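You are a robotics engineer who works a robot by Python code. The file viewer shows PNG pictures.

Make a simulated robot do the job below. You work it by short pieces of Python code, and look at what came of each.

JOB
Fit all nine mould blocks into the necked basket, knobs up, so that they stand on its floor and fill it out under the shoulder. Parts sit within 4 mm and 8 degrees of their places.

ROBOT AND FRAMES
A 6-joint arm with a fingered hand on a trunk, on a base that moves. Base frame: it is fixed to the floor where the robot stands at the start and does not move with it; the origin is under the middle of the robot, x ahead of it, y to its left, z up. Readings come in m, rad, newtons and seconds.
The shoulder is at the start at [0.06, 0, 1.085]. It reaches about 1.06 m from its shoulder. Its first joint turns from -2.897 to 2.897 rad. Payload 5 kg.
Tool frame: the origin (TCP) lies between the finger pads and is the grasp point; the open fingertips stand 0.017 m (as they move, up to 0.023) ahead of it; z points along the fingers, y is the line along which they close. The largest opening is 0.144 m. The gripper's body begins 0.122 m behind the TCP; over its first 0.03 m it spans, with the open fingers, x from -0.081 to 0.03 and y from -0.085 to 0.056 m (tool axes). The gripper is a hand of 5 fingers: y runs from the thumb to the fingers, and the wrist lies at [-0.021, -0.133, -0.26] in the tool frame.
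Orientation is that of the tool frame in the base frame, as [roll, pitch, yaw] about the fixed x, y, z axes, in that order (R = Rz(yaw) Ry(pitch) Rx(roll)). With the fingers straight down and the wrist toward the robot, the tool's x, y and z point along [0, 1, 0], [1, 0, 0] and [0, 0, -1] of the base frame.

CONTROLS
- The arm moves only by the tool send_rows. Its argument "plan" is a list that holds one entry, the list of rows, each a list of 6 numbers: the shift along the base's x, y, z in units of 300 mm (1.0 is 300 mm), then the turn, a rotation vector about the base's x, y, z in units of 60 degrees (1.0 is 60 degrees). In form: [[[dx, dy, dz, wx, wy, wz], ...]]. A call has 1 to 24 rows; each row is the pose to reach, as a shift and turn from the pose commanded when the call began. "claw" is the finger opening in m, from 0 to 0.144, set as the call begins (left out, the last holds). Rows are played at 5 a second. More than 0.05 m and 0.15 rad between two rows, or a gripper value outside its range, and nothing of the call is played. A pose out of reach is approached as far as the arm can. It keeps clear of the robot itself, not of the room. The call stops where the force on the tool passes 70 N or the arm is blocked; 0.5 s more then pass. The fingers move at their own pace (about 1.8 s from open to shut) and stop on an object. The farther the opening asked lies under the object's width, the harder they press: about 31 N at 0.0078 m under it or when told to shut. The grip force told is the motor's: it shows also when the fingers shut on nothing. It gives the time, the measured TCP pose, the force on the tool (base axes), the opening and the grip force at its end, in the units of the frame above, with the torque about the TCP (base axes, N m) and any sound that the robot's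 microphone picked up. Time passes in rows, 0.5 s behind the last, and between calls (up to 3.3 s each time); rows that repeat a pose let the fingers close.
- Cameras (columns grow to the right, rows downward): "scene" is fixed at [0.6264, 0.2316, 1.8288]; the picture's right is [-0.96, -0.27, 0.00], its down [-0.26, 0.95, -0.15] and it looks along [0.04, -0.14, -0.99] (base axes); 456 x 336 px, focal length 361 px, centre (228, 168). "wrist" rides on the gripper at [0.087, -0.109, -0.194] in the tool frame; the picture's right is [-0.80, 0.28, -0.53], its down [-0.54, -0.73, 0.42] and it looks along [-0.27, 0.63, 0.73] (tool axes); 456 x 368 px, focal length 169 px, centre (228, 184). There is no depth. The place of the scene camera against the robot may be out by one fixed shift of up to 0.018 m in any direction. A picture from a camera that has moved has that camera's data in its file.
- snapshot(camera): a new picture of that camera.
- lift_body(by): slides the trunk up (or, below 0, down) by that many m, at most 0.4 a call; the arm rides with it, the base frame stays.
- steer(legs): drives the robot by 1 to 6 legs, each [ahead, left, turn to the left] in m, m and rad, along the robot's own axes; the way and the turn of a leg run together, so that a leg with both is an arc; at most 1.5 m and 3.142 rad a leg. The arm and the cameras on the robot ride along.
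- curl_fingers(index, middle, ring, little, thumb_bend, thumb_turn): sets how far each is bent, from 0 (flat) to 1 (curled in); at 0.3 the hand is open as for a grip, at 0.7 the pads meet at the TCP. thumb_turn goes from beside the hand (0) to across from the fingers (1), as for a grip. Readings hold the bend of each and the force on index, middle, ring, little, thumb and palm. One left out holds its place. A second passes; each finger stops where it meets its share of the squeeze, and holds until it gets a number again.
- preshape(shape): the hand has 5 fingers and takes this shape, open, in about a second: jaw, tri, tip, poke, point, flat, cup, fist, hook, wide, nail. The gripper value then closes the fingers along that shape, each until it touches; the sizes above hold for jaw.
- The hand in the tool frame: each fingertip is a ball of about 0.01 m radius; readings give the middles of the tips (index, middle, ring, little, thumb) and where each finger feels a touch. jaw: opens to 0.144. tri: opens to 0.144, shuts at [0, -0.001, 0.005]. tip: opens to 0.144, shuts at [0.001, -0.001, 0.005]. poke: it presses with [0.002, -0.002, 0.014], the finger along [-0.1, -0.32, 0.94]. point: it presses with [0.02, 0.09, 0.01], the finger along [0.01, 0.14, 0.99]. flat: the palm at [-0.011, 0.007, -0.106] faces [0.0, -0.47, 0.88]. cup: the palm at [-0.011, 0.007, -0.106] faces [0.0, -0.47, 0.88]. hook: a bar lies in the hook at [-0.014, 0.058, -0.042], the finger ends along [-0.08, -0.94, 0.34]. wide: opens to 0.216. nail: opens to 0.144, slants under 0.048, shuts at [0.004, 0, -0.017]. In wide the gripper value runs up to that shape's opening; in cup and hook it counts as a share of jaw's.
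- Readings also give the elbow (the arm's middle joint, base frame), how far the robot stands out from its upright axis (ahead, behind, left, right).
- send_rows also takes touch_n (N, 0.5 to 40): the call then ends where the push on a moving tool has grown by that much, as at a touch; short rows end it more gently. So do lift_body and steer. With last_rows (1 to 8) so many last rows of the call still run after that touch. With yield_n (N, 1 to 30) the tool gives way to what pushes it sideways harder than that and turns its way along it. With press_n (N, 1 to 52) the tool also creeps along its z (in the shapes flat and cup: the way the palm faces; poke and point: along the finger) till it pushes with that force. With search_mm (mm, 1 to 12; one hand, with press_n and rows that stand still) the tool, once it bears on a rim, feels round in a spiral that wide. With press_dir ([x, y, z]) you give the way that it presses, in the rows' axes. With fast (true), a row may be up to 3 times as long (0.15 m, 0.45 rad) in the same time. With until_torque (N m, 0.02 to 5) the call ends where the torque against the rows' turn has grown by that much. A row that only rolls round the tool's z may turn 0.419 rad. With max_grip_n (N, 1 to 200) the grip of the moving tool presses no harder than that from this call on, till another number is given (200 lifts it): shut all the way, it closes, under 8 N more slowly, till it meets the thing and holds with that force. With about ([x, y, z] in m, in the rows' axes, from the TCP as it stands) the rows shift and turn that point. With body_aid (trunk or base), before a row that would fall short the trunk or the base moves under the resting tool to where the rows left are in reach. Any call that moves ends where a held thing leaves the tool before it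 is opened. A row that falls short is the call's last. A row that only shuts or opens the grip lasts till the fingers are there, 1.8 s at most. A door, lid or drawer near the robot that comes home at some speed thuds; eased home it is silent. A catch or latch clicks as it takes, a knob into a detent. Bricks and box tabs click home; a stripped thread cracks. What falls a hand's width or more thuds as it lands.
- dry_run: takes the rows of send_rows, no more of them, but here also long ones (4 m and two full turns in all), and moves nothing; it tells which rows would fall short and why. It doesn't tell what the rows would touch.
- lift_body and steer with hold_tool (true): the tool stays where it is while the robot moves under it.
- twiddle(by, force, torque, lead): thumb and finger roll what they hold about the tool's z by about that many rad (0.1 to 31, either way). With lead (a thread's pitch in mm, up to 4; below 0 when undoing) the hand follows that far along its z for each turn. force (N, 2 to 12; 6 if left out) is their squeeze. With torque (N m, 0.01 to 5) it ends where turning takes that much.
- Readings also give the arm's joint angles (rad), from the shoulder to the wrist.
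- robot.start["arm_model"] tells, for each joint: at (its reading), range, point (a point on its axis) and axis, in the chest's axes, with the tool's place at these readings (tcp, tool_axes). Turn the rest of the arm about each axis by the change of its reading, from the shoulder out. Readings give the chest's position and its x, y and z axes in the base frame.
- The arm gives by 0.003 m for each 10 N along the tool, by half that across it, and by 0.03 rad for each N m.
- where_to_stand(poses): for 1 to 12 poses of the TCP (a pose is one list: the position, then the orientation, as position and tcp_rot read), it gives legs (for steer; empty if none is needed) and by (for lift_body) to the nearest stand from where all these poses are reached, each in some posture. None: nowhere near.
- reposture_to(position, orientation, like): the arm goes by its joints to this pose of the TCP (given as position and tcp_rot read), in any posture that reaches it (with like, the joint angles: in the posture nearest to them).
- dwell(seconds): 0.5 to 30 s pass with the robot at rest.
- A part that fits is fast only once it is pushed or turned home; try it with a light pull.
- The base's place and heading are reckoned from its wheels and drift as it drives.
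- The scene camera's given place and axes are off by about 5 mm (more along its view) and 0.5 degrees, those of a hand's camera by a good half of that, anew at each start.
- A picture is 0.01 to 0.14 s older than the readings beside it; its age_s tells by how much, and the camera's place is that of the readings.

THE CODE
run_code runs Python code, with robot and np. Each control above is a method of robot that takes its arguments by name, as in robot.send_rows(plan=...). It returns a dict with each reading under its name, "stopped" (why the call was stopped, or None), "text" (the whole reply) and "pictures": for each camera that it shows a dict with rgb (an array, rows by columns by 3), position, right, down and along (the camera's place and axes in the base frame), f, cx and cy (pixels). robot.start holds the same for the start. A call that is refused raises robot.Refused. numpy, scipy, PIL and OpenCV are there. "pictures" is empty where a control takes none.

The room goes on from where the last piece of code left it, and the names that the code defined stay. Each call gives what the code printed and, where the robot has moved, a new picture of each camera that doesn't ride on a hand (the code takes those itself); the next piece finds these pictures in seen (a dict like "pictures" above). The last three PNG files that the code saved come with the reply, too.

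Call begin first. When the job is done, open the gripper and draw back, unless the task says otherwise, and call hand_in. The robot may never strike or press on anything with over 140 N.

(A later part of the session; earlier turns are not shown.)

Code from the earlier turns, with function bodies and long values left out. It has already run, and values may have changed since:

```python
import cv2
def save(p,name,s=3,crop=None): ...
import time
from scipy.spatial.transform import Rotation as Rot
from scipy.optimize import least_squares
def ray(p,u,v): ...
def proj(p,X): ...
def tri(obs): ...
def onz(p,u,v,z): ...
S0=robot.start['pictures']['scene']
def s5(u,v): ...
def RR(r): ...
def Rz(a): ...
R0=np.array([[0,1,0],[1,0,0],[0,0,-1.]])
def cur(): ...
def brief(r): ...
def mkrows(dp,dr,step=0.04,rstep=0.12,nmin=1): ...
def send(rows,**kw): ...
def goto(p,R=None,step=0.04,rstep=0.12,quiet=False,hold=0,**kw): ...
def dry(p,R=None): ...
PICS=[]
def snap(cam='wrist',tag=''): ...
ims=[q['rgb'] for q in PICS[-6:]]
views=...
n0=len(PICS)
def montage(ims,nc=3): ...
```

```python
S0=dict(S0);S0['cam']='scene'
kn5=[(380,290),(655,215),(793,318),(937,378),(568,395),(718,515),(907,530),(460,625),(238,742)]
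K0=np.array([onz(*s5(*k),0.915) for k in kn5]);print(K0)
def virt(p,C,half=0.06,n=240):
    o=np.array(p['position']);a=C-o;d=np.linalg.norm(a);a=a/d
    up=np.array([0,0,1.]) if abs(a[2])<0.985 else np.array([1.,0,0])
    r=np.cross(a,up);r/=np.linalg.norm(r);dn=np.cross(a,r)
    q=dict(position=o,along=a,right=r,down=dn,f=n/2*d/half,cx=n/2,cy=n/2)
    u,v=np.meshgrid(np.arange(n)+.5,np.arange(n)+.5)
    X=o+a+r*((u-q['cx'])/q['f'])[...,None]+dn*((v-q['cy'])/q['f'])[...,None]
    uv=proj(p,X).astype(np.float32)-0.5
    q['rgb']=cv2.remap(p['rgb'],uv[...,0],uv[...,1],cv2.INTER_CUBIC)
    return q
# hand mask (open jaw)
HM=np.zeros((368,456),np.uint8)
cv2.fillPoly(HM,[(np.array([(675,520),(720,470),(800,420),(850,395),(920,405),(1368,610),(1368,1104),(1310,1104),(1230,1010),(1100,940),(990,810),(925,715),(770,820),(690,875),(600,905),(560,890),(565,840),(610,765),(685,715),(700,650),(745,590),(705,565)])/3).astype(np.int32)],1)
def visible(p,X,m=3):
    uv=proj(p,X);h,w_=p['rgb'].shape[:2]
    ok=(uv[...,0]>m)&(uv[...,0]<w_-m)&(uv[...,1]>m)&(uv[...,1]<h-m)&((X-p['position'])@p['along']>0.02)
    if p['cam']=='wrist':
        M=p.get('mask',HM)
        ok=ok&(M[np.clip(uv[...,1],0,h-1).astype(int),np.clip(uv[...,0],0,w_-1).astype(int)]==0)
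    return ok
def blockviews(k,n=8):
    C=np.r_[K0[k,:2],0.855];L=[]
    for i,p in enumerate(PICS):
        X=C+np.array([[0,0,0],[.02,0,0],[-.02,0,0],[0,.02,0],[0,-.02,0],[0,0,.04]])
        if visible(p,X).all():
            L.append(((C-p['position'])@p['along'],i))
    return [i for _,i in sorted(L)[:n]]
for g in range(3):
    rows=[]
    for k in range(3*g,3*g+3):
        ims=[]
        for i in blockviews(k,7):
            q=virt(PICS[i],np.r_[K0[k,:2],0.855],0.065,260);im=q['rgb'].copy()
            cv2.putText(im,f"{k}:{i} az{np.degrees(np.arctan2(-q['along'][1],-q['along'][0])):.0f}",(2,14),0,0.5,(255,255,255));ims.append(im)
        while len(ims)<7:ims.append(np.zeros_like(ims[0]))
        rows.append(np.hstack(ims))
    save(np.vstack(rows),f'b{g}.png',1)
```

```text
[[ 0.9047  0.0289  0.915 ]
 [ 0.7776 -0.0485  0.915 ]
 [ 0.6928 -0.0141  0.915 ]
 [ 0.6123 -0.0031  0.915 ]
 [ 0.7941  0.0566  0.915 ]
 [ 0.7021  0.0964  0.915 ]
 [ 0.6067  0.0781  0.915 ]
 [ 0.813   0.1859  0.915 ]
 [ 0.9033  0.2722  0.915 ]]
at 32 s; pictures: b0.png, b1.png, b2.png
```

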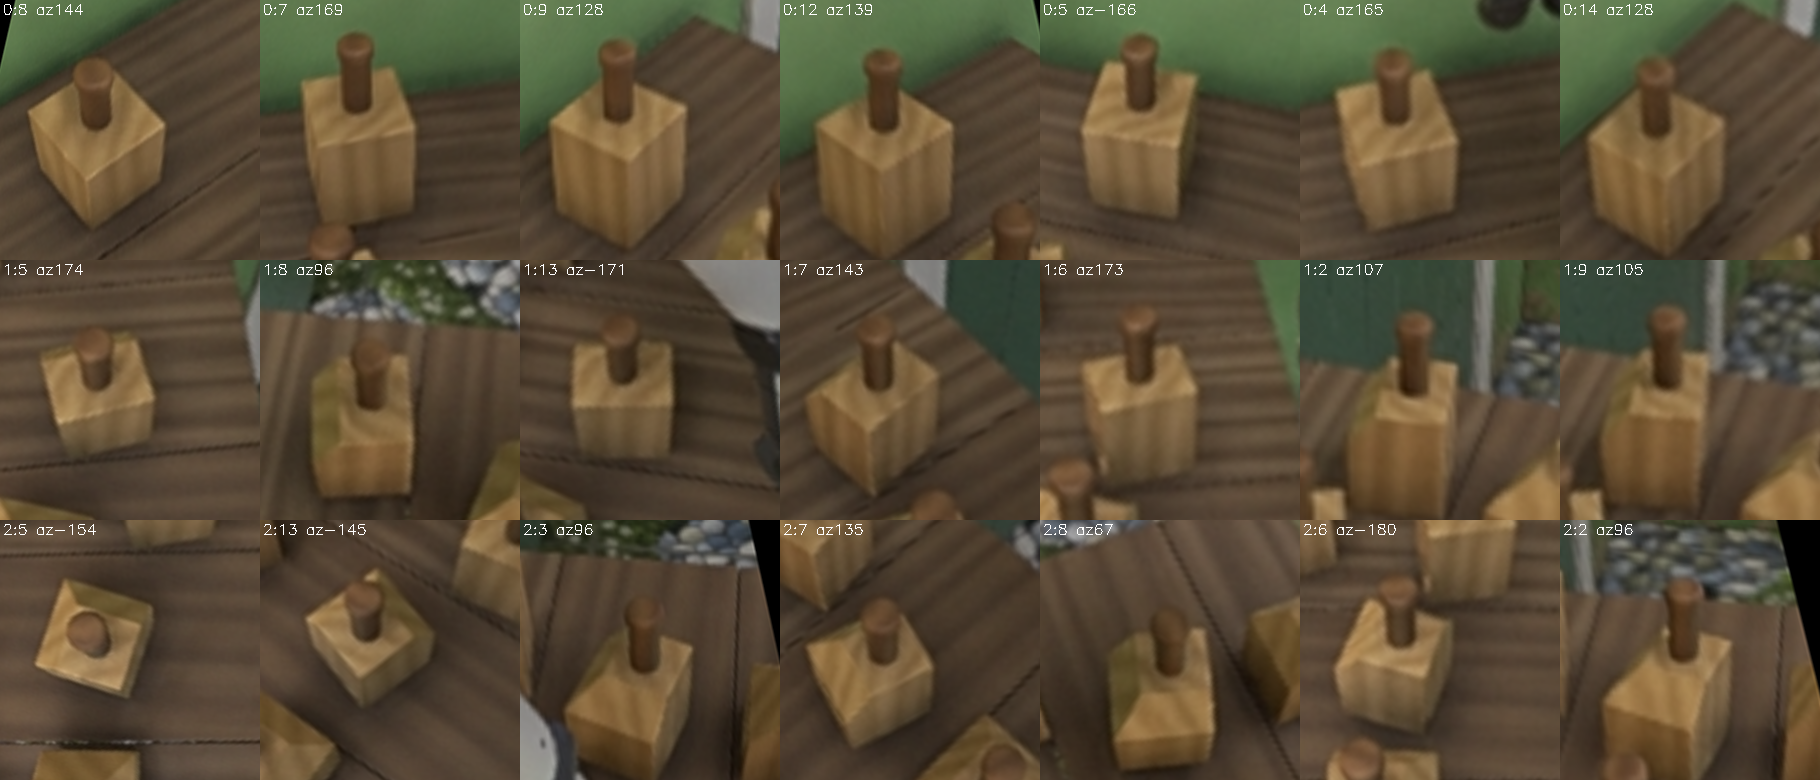

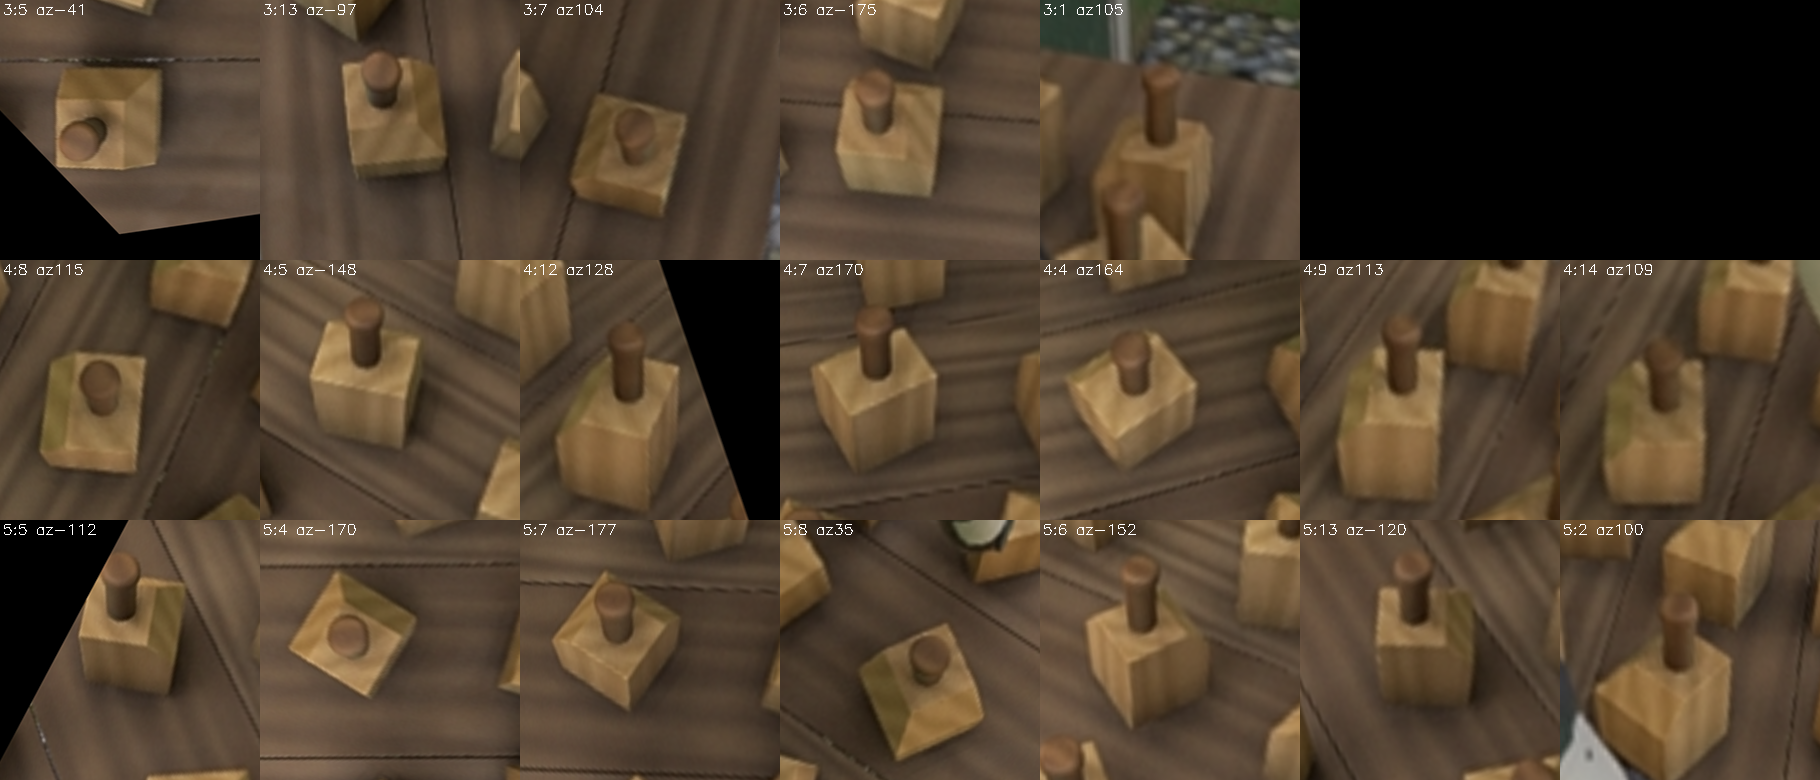

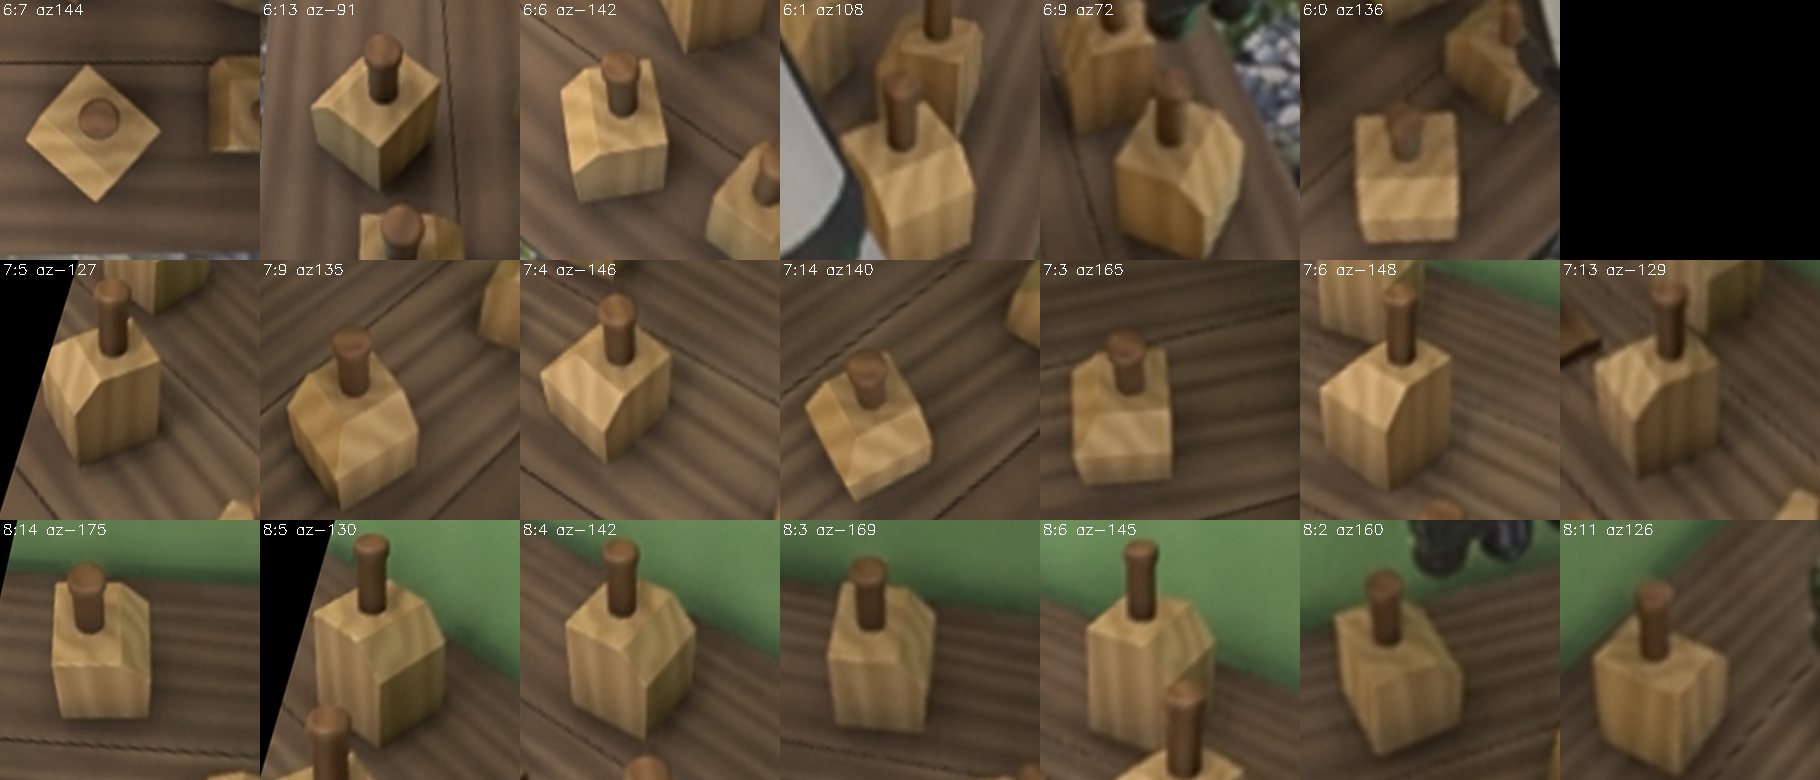

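```python
from scipy.ndimage import map_coordinates, gaussian_filter
TYPE=['C','E','K','K','E','K','E','K','E']   # E: chamfer on local +x ; K: chamfers on local +x and +y
G=dict(a=0.050,H=0.060,c=0.016,h=0.02,zt=0.81,rk=0.008,hk=0.04,rc=0.0095,ke=0.008,kk=0.008)
def block_geom(t,G):
    a=G['a']/2;H=G['H'];c=G['c'];h=G['h']
    cx=c if t in'EK' else 0; cy=c if t=='K' else 0
    E=[]
    B=[(a,a,0),(-a,a,0),(-a,-a,0),(a,-a,0)]
    T=[(a-cx,a-cy,H),(-a,a-cy,H),(-a,-a,H),(a-cx,-a,H)]
    Mh=[H-h if cx else H,H-h if cy else H,H,H-h if cx else H]
    M=[(b[0],b[1],m) for b,m in zip(B,Mh)]
    for i in range(4):
        E+=[(B[i],B[(i+1)%4]),(T[i],T[(i+1)%4]),(B[i],M[i])]
        if Mh[i]<H:E.append((M[i],T[i]))
    if cx:E.append((M[3],M[0]))
    if cy:E.append((M[0],M[1]))
    P=[(1,0,0,a),(-1,0,0,a),(0,1,0,a),(0,-1,0,a),(0,0,1,H),(0,0,-1,0)]
    n=np.hypot(c,h)
    if cx:P.append((h/n,0,c/n,(h*a+c*(H-h))/n))
    if cy:P.append((0,h/n,c/n,(h*a+c*(H-h))/n))
    k={'C':(0,0),'E':(-G['ke'],0),'K':(-G['kk'],-G['kk'])}[t]
    return np.array(E,float),np.array(P,float),np.array(k,float)
def cyl_planes(k,r,z0,z1):
    an=np.arange(10)*np.pi/5
    return np.array([(np.cos(x),np.sin(x),0,r+k[0]*np.cos(x)+k[1]*np.sin(x)) for x in an]+[(0,0,1,z1),(0,0,-1,-z0)])
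def xf_planes(P,R,t):
    n=P[:,:3]@R.T;return np.c_[n,P[:,3]+n@t]
def occl(X,o,P,eps=0.0004):
    d=o-X;den=d@P[:,:3].T;num=(P[:,3]-eps)-X@P[:,:3].T
    with np.errstate(divide='ignore',invalid='ignore'):tt=num/den
    t0=np.max(np.where(den<0,tt,0),1).clip(0);t1=np.min(np.where(den>0,tt,1),1).clip(None,1)
    return t0<t1
def block_pts(t,G,R,tr,o,ns=7):
    E,P,k=block_geom(t,G)
    s=(np.arange(ns)+1)/(ns+1)
    X=(E[:,0,None]*(1-s[:,None])+E[:,1,None]*s[:,None]).reshape(-1,3)
    D=np.repeat(E[:,1]-E[:,0],ns,0)
    ol=R.T@(o-tr);v=ol[:2]-k;dv=np.linalg.norm(v);az=np.arctan2(v[1],v[0])
    al=np.arccos(min(0.99,G['rk']/dv));Xs=[];Ds=[]
    for sg in(1,-1):
        for f in(.15,.3,.45,.6):
            Xs.append([k[0]+G['rk']*np.cos(az+sg*al),k[1]+G['rk']*np.sin(az+sg*al),G['H']+f*G['hk']]);Ds.append([0,0,1])
    for b in np.linspace(-1.1,1.1,5):
        Xs.append([k[0]+G['rk']*np.cos(az+b),k[1]+G['rk']*np.sin(az+b),G['H']]);Ds.append([-np.sin(az+b),np.cos(az+b),0])
    for b in np.linspace(-1.5,1.5,7)+np.pi:
        Xs.append([k[0]+G['rc']*np.cos(az+b),k[1]+G['rc']*np.sin(az+b),G['H']+G['hk']]);Ds.append([-np.sin(az+b),np.cos(az+b),0])
    X=np.r_[X,Xs];D=np.r_[D,Ds]
    return X@R.T+tr,D@R.T
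def block_solids(t,G,R,tr):
    E,P,k=block_geom(t,G)
    return [xf_planes(P,R,tr),xf_planes(cyl_planes(k,G['rk']*0.95,G['H'],G['H']+G['hk']),R,tr),xf_planes(cyl_planes(k,G['rc']*0.95,G['H']+G['hk']-0.005,G['H']+G['hk']),R,tr)]
CAL={'wrist':np.zeros(8),'scene':np.zeros(8)}
def cal(p,c=None):
    if c is None:c=CAL[p['cam']]
    A=np.c_[p['right'],p['down'],p['along']]
    U,_,Vt=np.linalg.svd(A);A=U@Vt
    q=dict(p);q['position']=p['position']+A@c[:3];A=A@Rot.from_rotvec(c[3:6]).as_matrix()
    q['right'],q['down'],q['along']=A.T;q['f']=p['f']*(1+c[6]);q['k1']=c[7];return q
def proj(p,X):
    X=np.asarray(X,float)-p['position']
    z=X@p['along'];x=(X@p['right'])/z;y=(X@p['down'])/z
    s=1+p.get('k1',0)*(x*x+y*y)
    return np.stack([p['cx']+p['f']*x*s,p['cy']+p['f']*y*s],-1)
# initial yaws (deg of local +x)
YAW0=[12,10,-30+0,0,20,0,135,75,-80]
def overlay(p,C,pts,half=0.065,n=260,txt=''):
    q=virt(p,C,half,n);im=q['rgb'].copy()
    for u,v in proj(q,pts): cv2.circle(im,(int(u*8-4),int(v*8-4)),8,(0,255,255),-1,cv2.LINE_AA,3)
    cv2.putText(im,txt,(2,14),0,0.5,(255,255,255));return im
# top-down rectified views at mid height
def ortho(p,C,half,n):
    g=(np.arange(n)+.5-n/2)/n*2*half
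    u,v=np.meshgrid(g,g);X=np.stack([C[0]-v,C[1]-u,0*u+C[2]],-1)
    uv=proj(p,X).astype(np.float32)-.5
    return cv2.remap(p['rgb'],uv[...,0],uv[...,1],cv2.INTER_CUBIC)
# triangulate the knob tops from wrist crops
def vobs(k,i,u,v):
    return (virt(PICS[i],np.r_[K0[k,:2],0.855],0.065,260),u%260,v%260)
print(tri([vobs(0,8,93,72),vobs(0,7,355,44),vobs(0,9,617,50),vobs(0,5,1141,45)]))
print('top corner',tri([vobs(0,8,87,176),vobs(0,7,319,146),vobs(0,9,629,159),vobs(0,5,1083,133)]))
print('bot corner',tri([vobs(0,8,93,230),vobs(0,7,323,227),vobs(0,9,627,249),vobs(0,5,1088,203)]))
print('top corner2',tri([vobs(0,8,165,125),vobs(0,7,415,130),vobs(0,9,686,105),vobs(0,5,1180,146)]))
print(tri([vobs(5,5,120,568),vobs(5,4,347,637),vobs(5,8,930,657),vobs(5,6,1141,568)]))
save(ortho(S0,[0.76,0.11,0.86],0.22,1100),'o.png',1)
```

```text
(array([0.9117, 0.0434, 0.9078]), [array([0.5, 3.8]), array([ 1.2, -1.5]), array([1.4, 3.9]), array([ 2. , -5.8])])
top corner (array([0.8871, 0.0656, 0.8694]), [array([0.8, 6.4]), array([ 1.6, -1.3]), array([2.3, 4.8]), array([ 3.9, -8.9])])
bot corner (array([0.8864, 0.0674, 0.81  ]), [array([-1.6,  3.8]), array([ 0.6, -0.1]), array([4.6, 4. ]), array([ 4. , -7.3])])
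top corner2 (array([0.8888, 0.0192, 0.8697]), [array([1.1, 2.8]), array([ 1.5, -1.7]), array([2. , 5.3]), array([ 1.8, -6.8])])
(array([0.7052, 0.1132, 0.904 ]), [array([2.5, 3.1]), array([ 1.7, -5.4]), array([ 8.1, -3. ]), array([-0.1, -0.4])])
at 32 s; pictures: o.png
```

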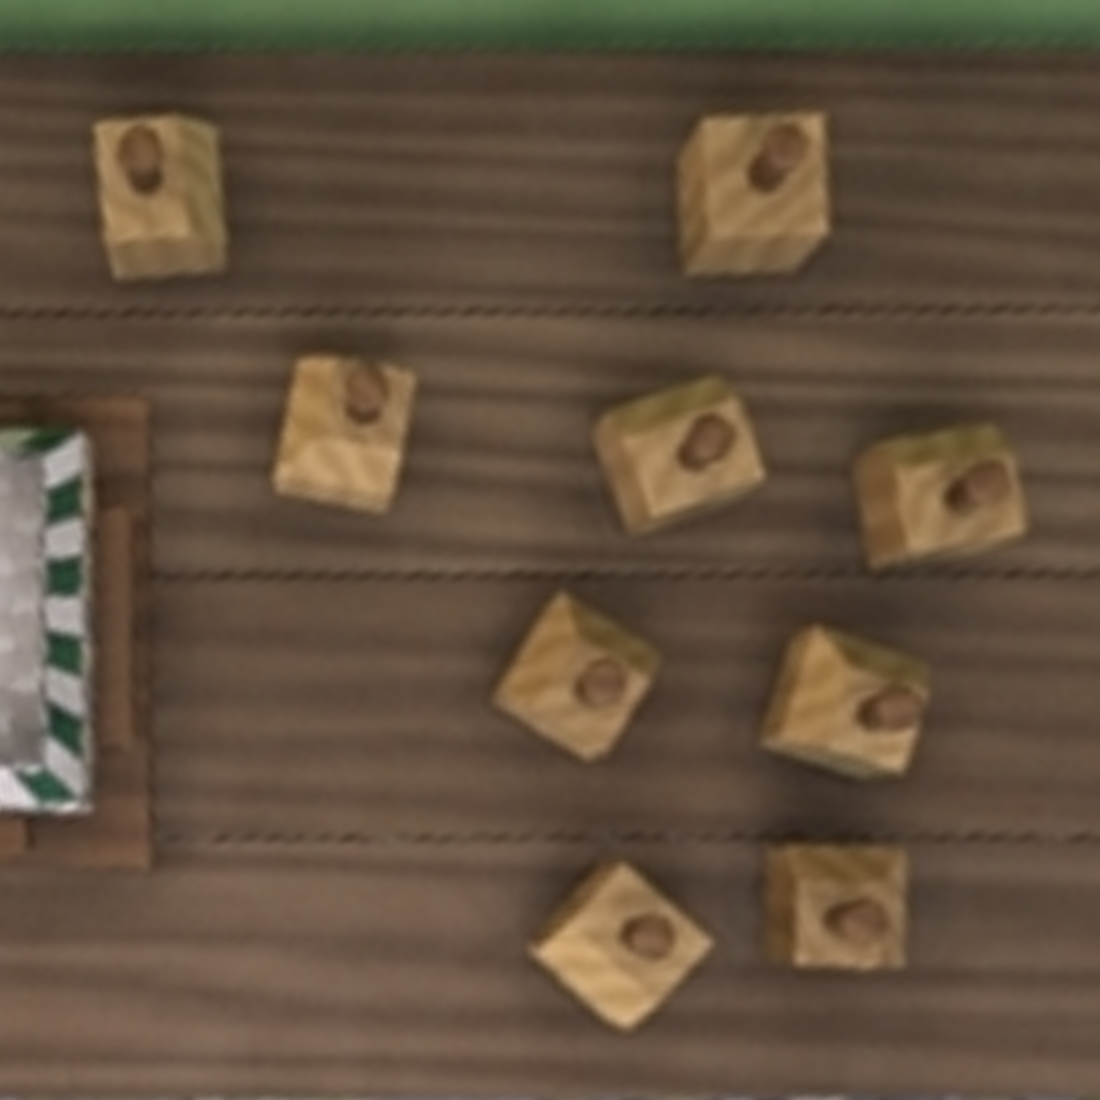

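```python
G=dict(a=0.048,H=0.060,c=0.015,h=0.02,zt=0.808,rk=0.0075,hk=0.036,rc=0.009,ke=0.007,kk=0.007)
YAW=np.radians([2,12,-22,-90,22,-36,139,80,-86])
BP=np.zeros((9,3))
for k in range(9):
    kk=block_geom(TYPE[k],G)[2]
    kn=onz(*s5(*kn5[k]),0.906)[:2]+[0.004,0.016]
    BP[k]=np.r_[kn-Rz(YAW[k])[:2,:2]@kk,YAW[k]]
def prep(p):
    if 'g' not in p:
        im=p['rgb'].astype(np.float32)
        p['g']=np.stack([gaussian_filter(im[...,i],0.5) for i in range(3)],0)
    return p['g']
def find_edges(p,uv,nrm,rng,thr=5):
    g=prep(p);s=np.arange(-rng-0.5,rng+0.51,0.25);tg=np.c_[-nrm[:,1],nrm[:,0]]
    prof=0
    for off in(-0.8,0,0.8):
        pts=uv[:,None]+nrm[:,None]*s[None,:,None]+tg[:,None]*off-0.5
        prof=prof+np.stack([map_coordinates(g[i],[pts[...,1],pts[...,0]],order=1,mode='nearest') for i in range(3)],-1)/3
    d=np.linalg.norm(prof[:,4:]-prof[:,:-4],axis=-1);ss=s[2:-2]
    d=gaussian_filter(d,(0,1.0),mode='nearest')
    wd=d*np.exp(-0.5*(ss/(rng*0.9))**2)
    pk=np.zeros_like(d,bool);pk[:,1:-1]=(d[:,1:-1]>=d[:,:-2])&(d[:,1:-1]>=d[:,2:])
    j=np.argmax(wd*pk,1).clip(1,len(ss)-2);i=np.arange(len(j))
    a,b,c=d[i,j-1],d[i,j],d[i,j+1]
    off=ss[j]+0.25*np.clip(0.5*(a-c)/np.minimum(a-2*b+c,-1e-6),-1,1)
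    ok=pk[i,j]&(b>thr)
    return off,ok,b
GK=list(G.keys())
def unpack(x):
    G=dict(zip(GK,x[:len(GK)]));n=len(GK)
    return G,x[n:n+27].reshape(9,3),{'wrist':x[n+27:n+35],'scene':x[n+35:n+43]}
def collect(x,views,rng_mm):
    G,BP,C=unpack(x);obs=[]
    sol=[s for k in range(9) for s in block_solids(TYPE[k],G,Rz(BP[k,2]),np.r_[BP[k,:2],G['zt']])]
    for p in views:
        q=cal(p,C[p['cam']])
        for k in range(9):
            X,D=block_pts(TYPE[k],G,Rz(BP[k,2]),np.r_[BP[k,:2],G['zt']],q['position'])
            ok=visible(q,X)
            if ok.sum()<10:continue
            for P in sol: ok&=~occl(X,q['position'],P)
            if ok.sum()<10:continue
            idx=np.where(ok)[0];uv=proj(q,X[idx]);t=proj(q,X[idx]+D[idx]/np.linalg.norm(D[idx],axis=1)[:,None]*1e-3)-uv
            t/=np.linalg.norm(t,axis=1)[:,None];nr=np.c_[-t[:,1],t[:,0]]
            z=np.mean((X[idx]-q['position'])@q['along']);rng=max(1.25,np.round(rng_mm*1e-3*q['f']/z*4)/4)
            off,good,b=find_edges(p,uv,nr,rng)
            obs.append((p,k,idx[good],(uv+nr*off[:,None])[good],nr[good],np.clip(b[good]/25,0.3,1)))
    return obs
def resid(x,obs,fixk):
    G,BP,C=unpack(x);out=[];cache={}
    for p,k,idx,uv,nr,wt in obs:
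        if id(p) not in cache:cache[id(p)]=cal(p,C[p['cam']])
        q=cache[id(p)]
        X,_=block_pts(TYPE[k],G,Rz(BP[k,2]),np.r_[BP[k,:2],G['zt']],q['position'])
        out.append(((proj(q,X[idx])-uv)*nr).sum(1)*wt)
    out.append(C['wrist']/np.array([.004]*3+[.008]*3+[fixk,fixk])*0.5);out.append(C['scene']/np.array([.015]*3+[.01]*3+[1e-3,1e-3])*0.5)
    return np.concatenate(out)
x=np.r_[[G[k] for k in GK],BP.ravel(),np.zeros(16)]
A=np.c_[S0['right'],S0['down'],S0['along']];x[-8:-5]=A.T@[0.004,0.016,0]
VIEWS=PICS[:15]+[S0]
t0=time.time()
for rng in(6,5,4,3):
    obs=collect(x,VIEWS,rng)
    s=least_squares(resid,x,args=(obs,0.02),loss='soft_l1',f_scale=0.4,x_scale='jac',max_nfev=5);x=s.x
    print(rng,len(s.fun),np.median(abs(s.fun)),time.time()-t0)
G,BP,CAL=unpack(x);print({k:round(v,4) for k,v in G.items()});print(np.c_[BP[:,:2],np.degrees(BP[:,2])]);print(CAL)
```

```text
6 9273 0.3427120321546131 9.193616151809692
5 9818 0.23702375984296845 18.11967706680298
4 9700 0.22400077053923578 29.477288961410522
3 9474 0.21360665948653196 38.557252168655396
{'a': np.float64(0.0478), 'H': np.float64(0.0613), 'c': np.float64(0.0146), 'h': np.float64(0.0189), 'zt': np.float64(0.7762), 'rk': np.float64(0.0072), 'hk': np.float64(0.0383), 'rc': np.float64(0.0086), 'ke': np.float64(0.006), 'kk': np.float64(0.0059)}
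[[  0.9104   0.0414   2.5913]
 [  0.7873  -0.0358   9.9128]
 [  0.7021   0.0009 -18.1178]
 [  0.6187   0.0035 -91.0422]
 [  0.8042   0.0712  19.4823]
 [  0.7128   0.1115 -31.422 ]
 [  0.6017   0.0947 138.9262]
 [  0.8124   0.2085  78.929 ]
 [  0.9087   0.2834 -84.5756]]
{'wrist': array([-0.0143,  0.0139,  0.0229,  0.0013,  0.0054, -0.0032, -0.0022, -0.0015]), 'scene': array([-0.0032,  0.0101,  0.0212, -0.0088, -0.0016, -0.005 ,  0.0001, -0.    ])}
at 32 s; pictures: none, as the robot has not moved
```

```python
def RV(v): return Rot.from_rotvec(v).as_matrix()
views=[([0.72,0.06,1.0],RV([0,-0.45,0])@R0),([0.72,0.0,1.0],RV([0,0.3,0])@R0),([0.7,-0.05,1.0],RV([0.4,0,0])@R0),([0.7,0.08,1.0],RV([-0.4,-0.1,0])@R0),
       ([0.70,0.30,0.99],RV([-0.4,-0.3,0])@R0),([0.72,0.36,0.99],RV([0,-0.5,0])@R0)]
n0=len(PICS)
for i,(p,R) in enumerate(views):
    t=dry(p,R)
    if not t.startswith('every'): print(i,t);continue
    r=goto(p,R,hold=2)
    snap()
save(montage([q['rgb'] for q in PICS[n0:]]),'m.png',1.4)
```

```text
t=34.2 pos [0.7192 0.0599 1.002 ] rot [2.692 0.005 1.563] F [-0.1, 0.2, 0.6] T [0.03, 0.04, 0.0] gap 0.1438 gf 0.0 ff [0.0, 0.0, 0.1, 0.1, 0.0, 0.1] stop None
1 would fall short: row 3, 4, 5, 6, 7 (row 3: the arm can't take that pose from this posture; short by 0.01 m and 0.122 rad; another posture of the arm reaches the last pose; with body_aid the robot looks for a place from which the rows are in reach)
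fingertips at the last pose, as now bent (base frame): [[0.797, 0.01, 0.97], [0.797, -0.015, 0.969], [0.8, -0.038, 0.974], [0.805, -0.06, 1.001], [0.641, 0.001, 1.021]]
2 would fall short: row 1, 2, 3, 4, 5, 6, 7, 8 (row 1: joint 4 at its end (1 is at the shoulder); short by 0.009 m and 0.052 rad; another posture of the arm reaches the last pose; with body_aid the robot looks for a place from which the rows are in reach)
fingertips at the last pose, as now bent (base frame): [[0.782, -0.039, 0.998], [0.783, -0.061, 0.987], [0.784, -0.085, 0.984], [0.781, -0.116, 1.0], [0.618, -0.048, 0.996]]
t=36.2 pos [0.7008 0.0801 0.9989] rot [3.039 0.391 1.55 ] F [0.1, -0.1, 0.2] T [-0.02, -0.04, 0.0] gap 0.1438 gf 0.1 ff [0.0, 0.0, 0.1, 0.1, 0.1, 0.0] stop None
t=37.9 pos [0.6976 0.3015 0.9908] rot [2.824 0.398 1.504] F [-0.3, -0.8, -0.2] T [0.0, 0.01, 0.01] gap 0.1438 gf 0.0 ff [0.0, 0.0, 0.1, 0.1, 0.0, 0.0] stop None
t=39.2 pos [0.7233 0.3587 0.9863] rot [2.641 0.    1.574] F [0.2, -0.4, 0.7] T [-0.02, 0.0, 0.02] gap 0.1438 gf 0.0 ff [0.1, 0.0, 0.0, 0.1, 0.1, 0.1] stop None
at 39 s; pictures: scene, m.png
```

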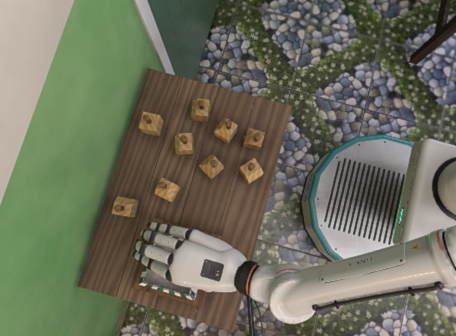

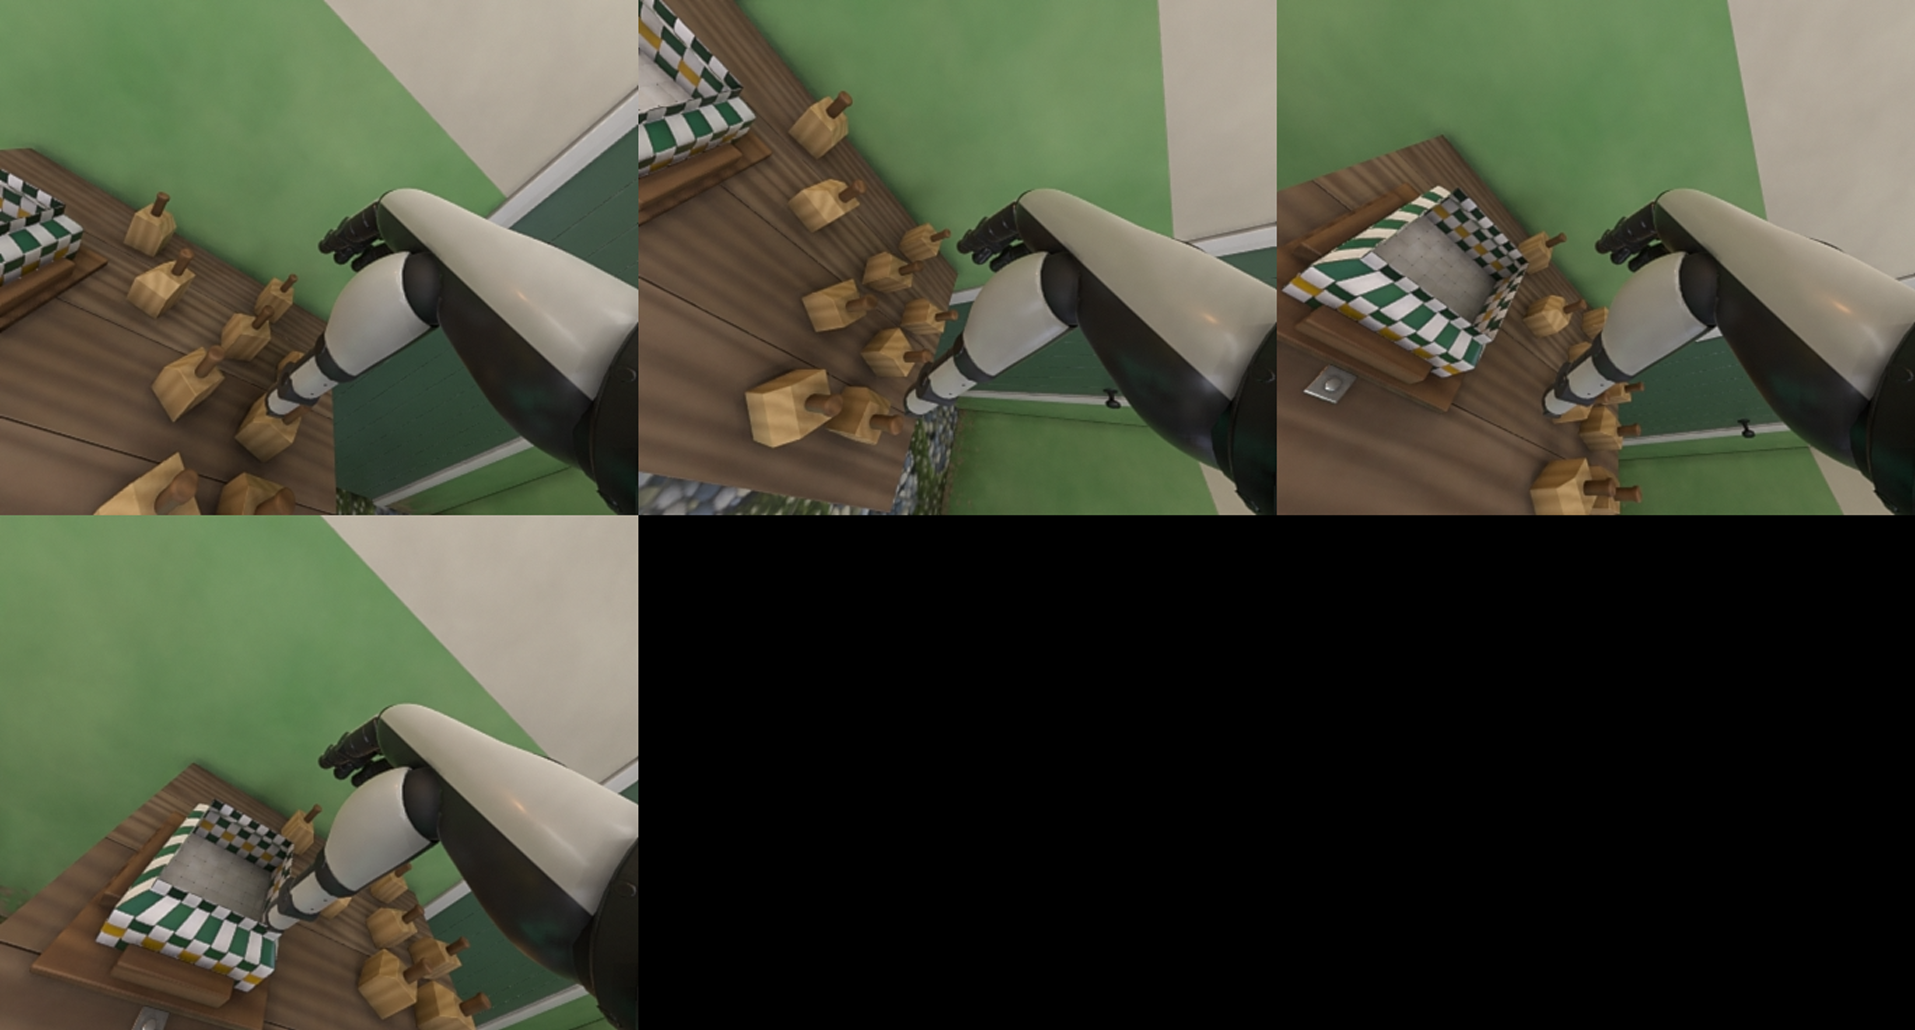

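```python
# undo the height gauge drift
Aw=np.c_[PICS[1]['right'],PICS[1]['down'],PICS[1]['along']];As=np.c_[S0['right'],S0['down'],S0['along']]
dz=-(Aw@x[-16:-13])[2];print(dz)
x[GK.index('zt')]+=dz;x[-16:-13]+=Aw.T@[0,0,dz];x[-8:-5]+=As.T@[0,0,dz]
VIEWS=PICS[:19]+[S0]
for rng in(4,3,2.5):
    obs=collect(x,VIEWS,rng)
    s=least_squares(resid,x,args=(obs,0.003),loss='soft_l1',f_scale=0.4,x_scale='jac',max_nfev=6);x=s.x
    print(rng,len(s.fun),np.median(abs(s.fun)))
G,BP,CAL=unpack(x);print({k:round(float(v),4) for k,v in G.items()});print(np.c_[BP[:,:2],np.degrees(BP[:,2])]);print(CAL)
# per view residual
i=0;pv={}
for p,k,idx,uv,nr,wt in obs:
    r_=s.fun[i:i+len(idx)];i+=len(idx);pv.setdefault(id(p),[]).append((r_/wt,nr))
for j,p in enumerate(VIEWS):
    if id(p) in pv:
        r_=np.concatenate([a for a,b in pv[id(p)]]);n_=np.concatenate([b for a,b in pv[id(p)]]);ok=abs(r_)<1
        print(j,len(r_),np.median(abs(r_)).round(2),np.linalg.lstsq(n_[ok],r_[ok],rcond=None)[0].round(2))
ims=[]
for k in range(9):
    for i in blockviews(k,3):
        q=cal(PICS[i]);R=Rz(BP[k,2]);tr=np.r_[BP[k,:2],G['zt']]
        X,_=block_pts(TYPE[k],G,R,tr,q['position']);ok=np.ones(len(X),bool)
        for P in block_solids(TYPE[k],G,R,tr):ok&=~occl(X,q['position'],P)
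        ims.append(overlay(q,tr+[0,0,0.05],X[ok],txt=f'{k}:{i}'))
save(montage(ims,7),'m.png',1)
```

```text
0.03021385837455402
4 12152 0.23989872845263294
3 11886 0.2303629306783147
2.5 11687 0.2237918039129131
{'a': 0.0478, 'H': 0.0613, 'c': 0.0146, 'h': 0.019, 'zt': 0.8045, 'rk': 0.0072, 'hk': 0.0382, 'rc': 0.0086, 'ke': 0.006, 'kk': 0.0059}
[[  0.9105   0.0412   2.4708]
 [  0.7873  -0.0359   9.8366]
 [  0.7021   0.0008 -18.0361]
 [  0.6189   0.0035 -91.1463]
 [  0.8043   0.0711  19.3717]
 [  0.7129   0.1114 -31.4201]
 [  0.6018   0.0946 138.7121]
 [  0.8125   0.2083  78.7633]
 [  0.9089   0.2831 -84.6754]]
{'wrist': array([ 0.0008,  0.0018,  0.002 ,  0.0014,  0.0057, -0.003 , -0.002 , -0.0009]), 'scene': array([-0.0028,  0.0054, -0.0064, -0.0092, -0.002 , -0.0046, -0.    , -0.    ])}
0 657 0.31 [0.29 0.12]
1 325 0.26 [0.28 0.08]
2 507 0.35 [-0.26  0.19]
3 541 0.19 [0.01 0.04]
4 805 0.29 [ 0.3  -0.07]
5 751 0.29 [0.11 0.16]
6 806 0.38 [ 0.04 -0.46]
7 629 0.26 [-0.23  0.14]
8 619 0.24 [-0.16 -0.17]
9 708 0.44 [-0.08  0.52]
10 308 0.21 [-0.05  0.25]
11 195 0.23 [-0.02 -0.26]
12 288 0.2 [0.01 0.06]
13 750 0.24 [-0.24  0.15]
14 593 0.29 [0.37 0.  ]
15 543 0.74 [-0.65 -0.09]
16 853 0.28 [-0.06 -0.2 ]
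17 457 0.3 [ 0.3  -0.09]
18 472 0.26 [-0.04 -0.12]
19 864 0.15 [ 0. -0.]
at 39 s; pictures: m.png
```

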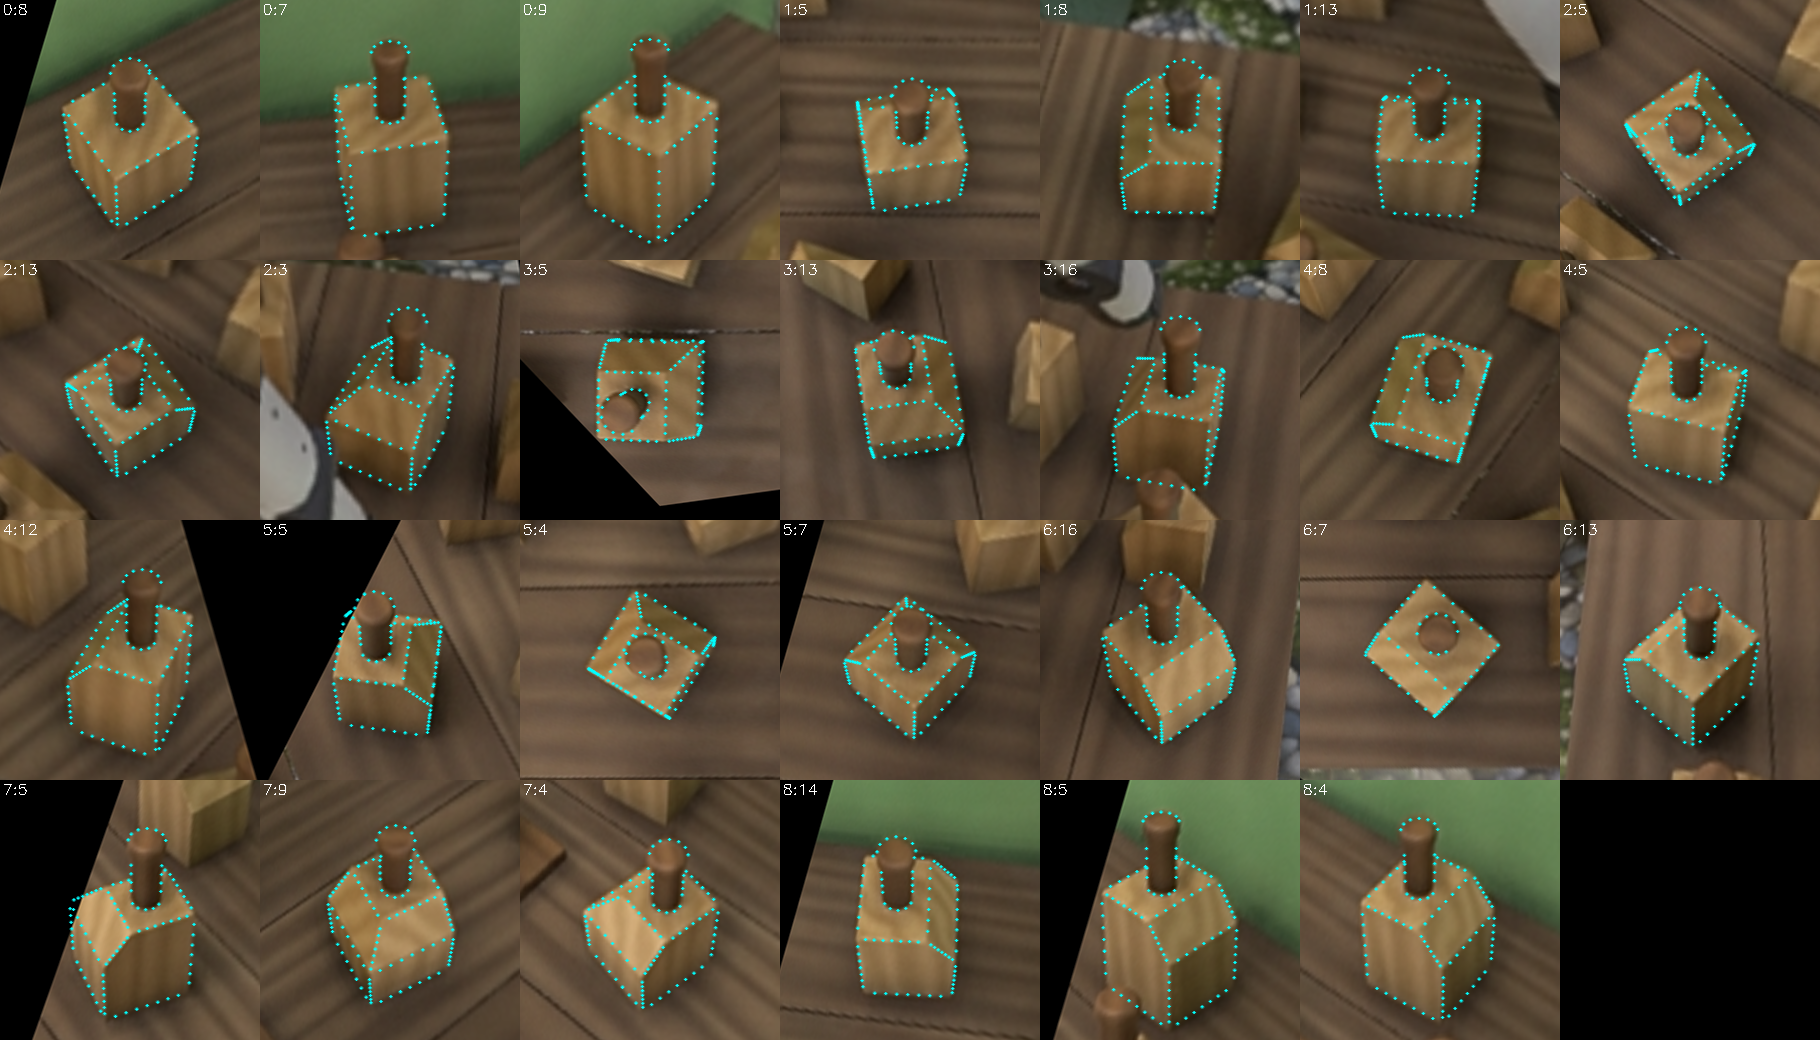

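```python
BC=onz(cal(S0),70+525/5,60+1020/5,0.86);print(BC)
ims=[]
for i in(1,2,10,12,17,18):
    q=virt(cal(PICS[i]),np.r_[BC[:2],0.85],0.14,620);im=q['rgb'].copy()
    cv2.putText(im,f"{i} az{np.degrees(np.arctan2(-q['along'][1],-q['along'][0])):.0f}",(2,14),0,0.5,(255,255,255));ims.append(im)
save(montage(ims),'m.png',1)
save(ortho(cal(S0),np.r_[BC[:2],0.88],0.125,1000),'o.png',1)
```

```text
[0.7309 0.3891 0.86  ]
at 39 s; pictures: m.png, o.png
```

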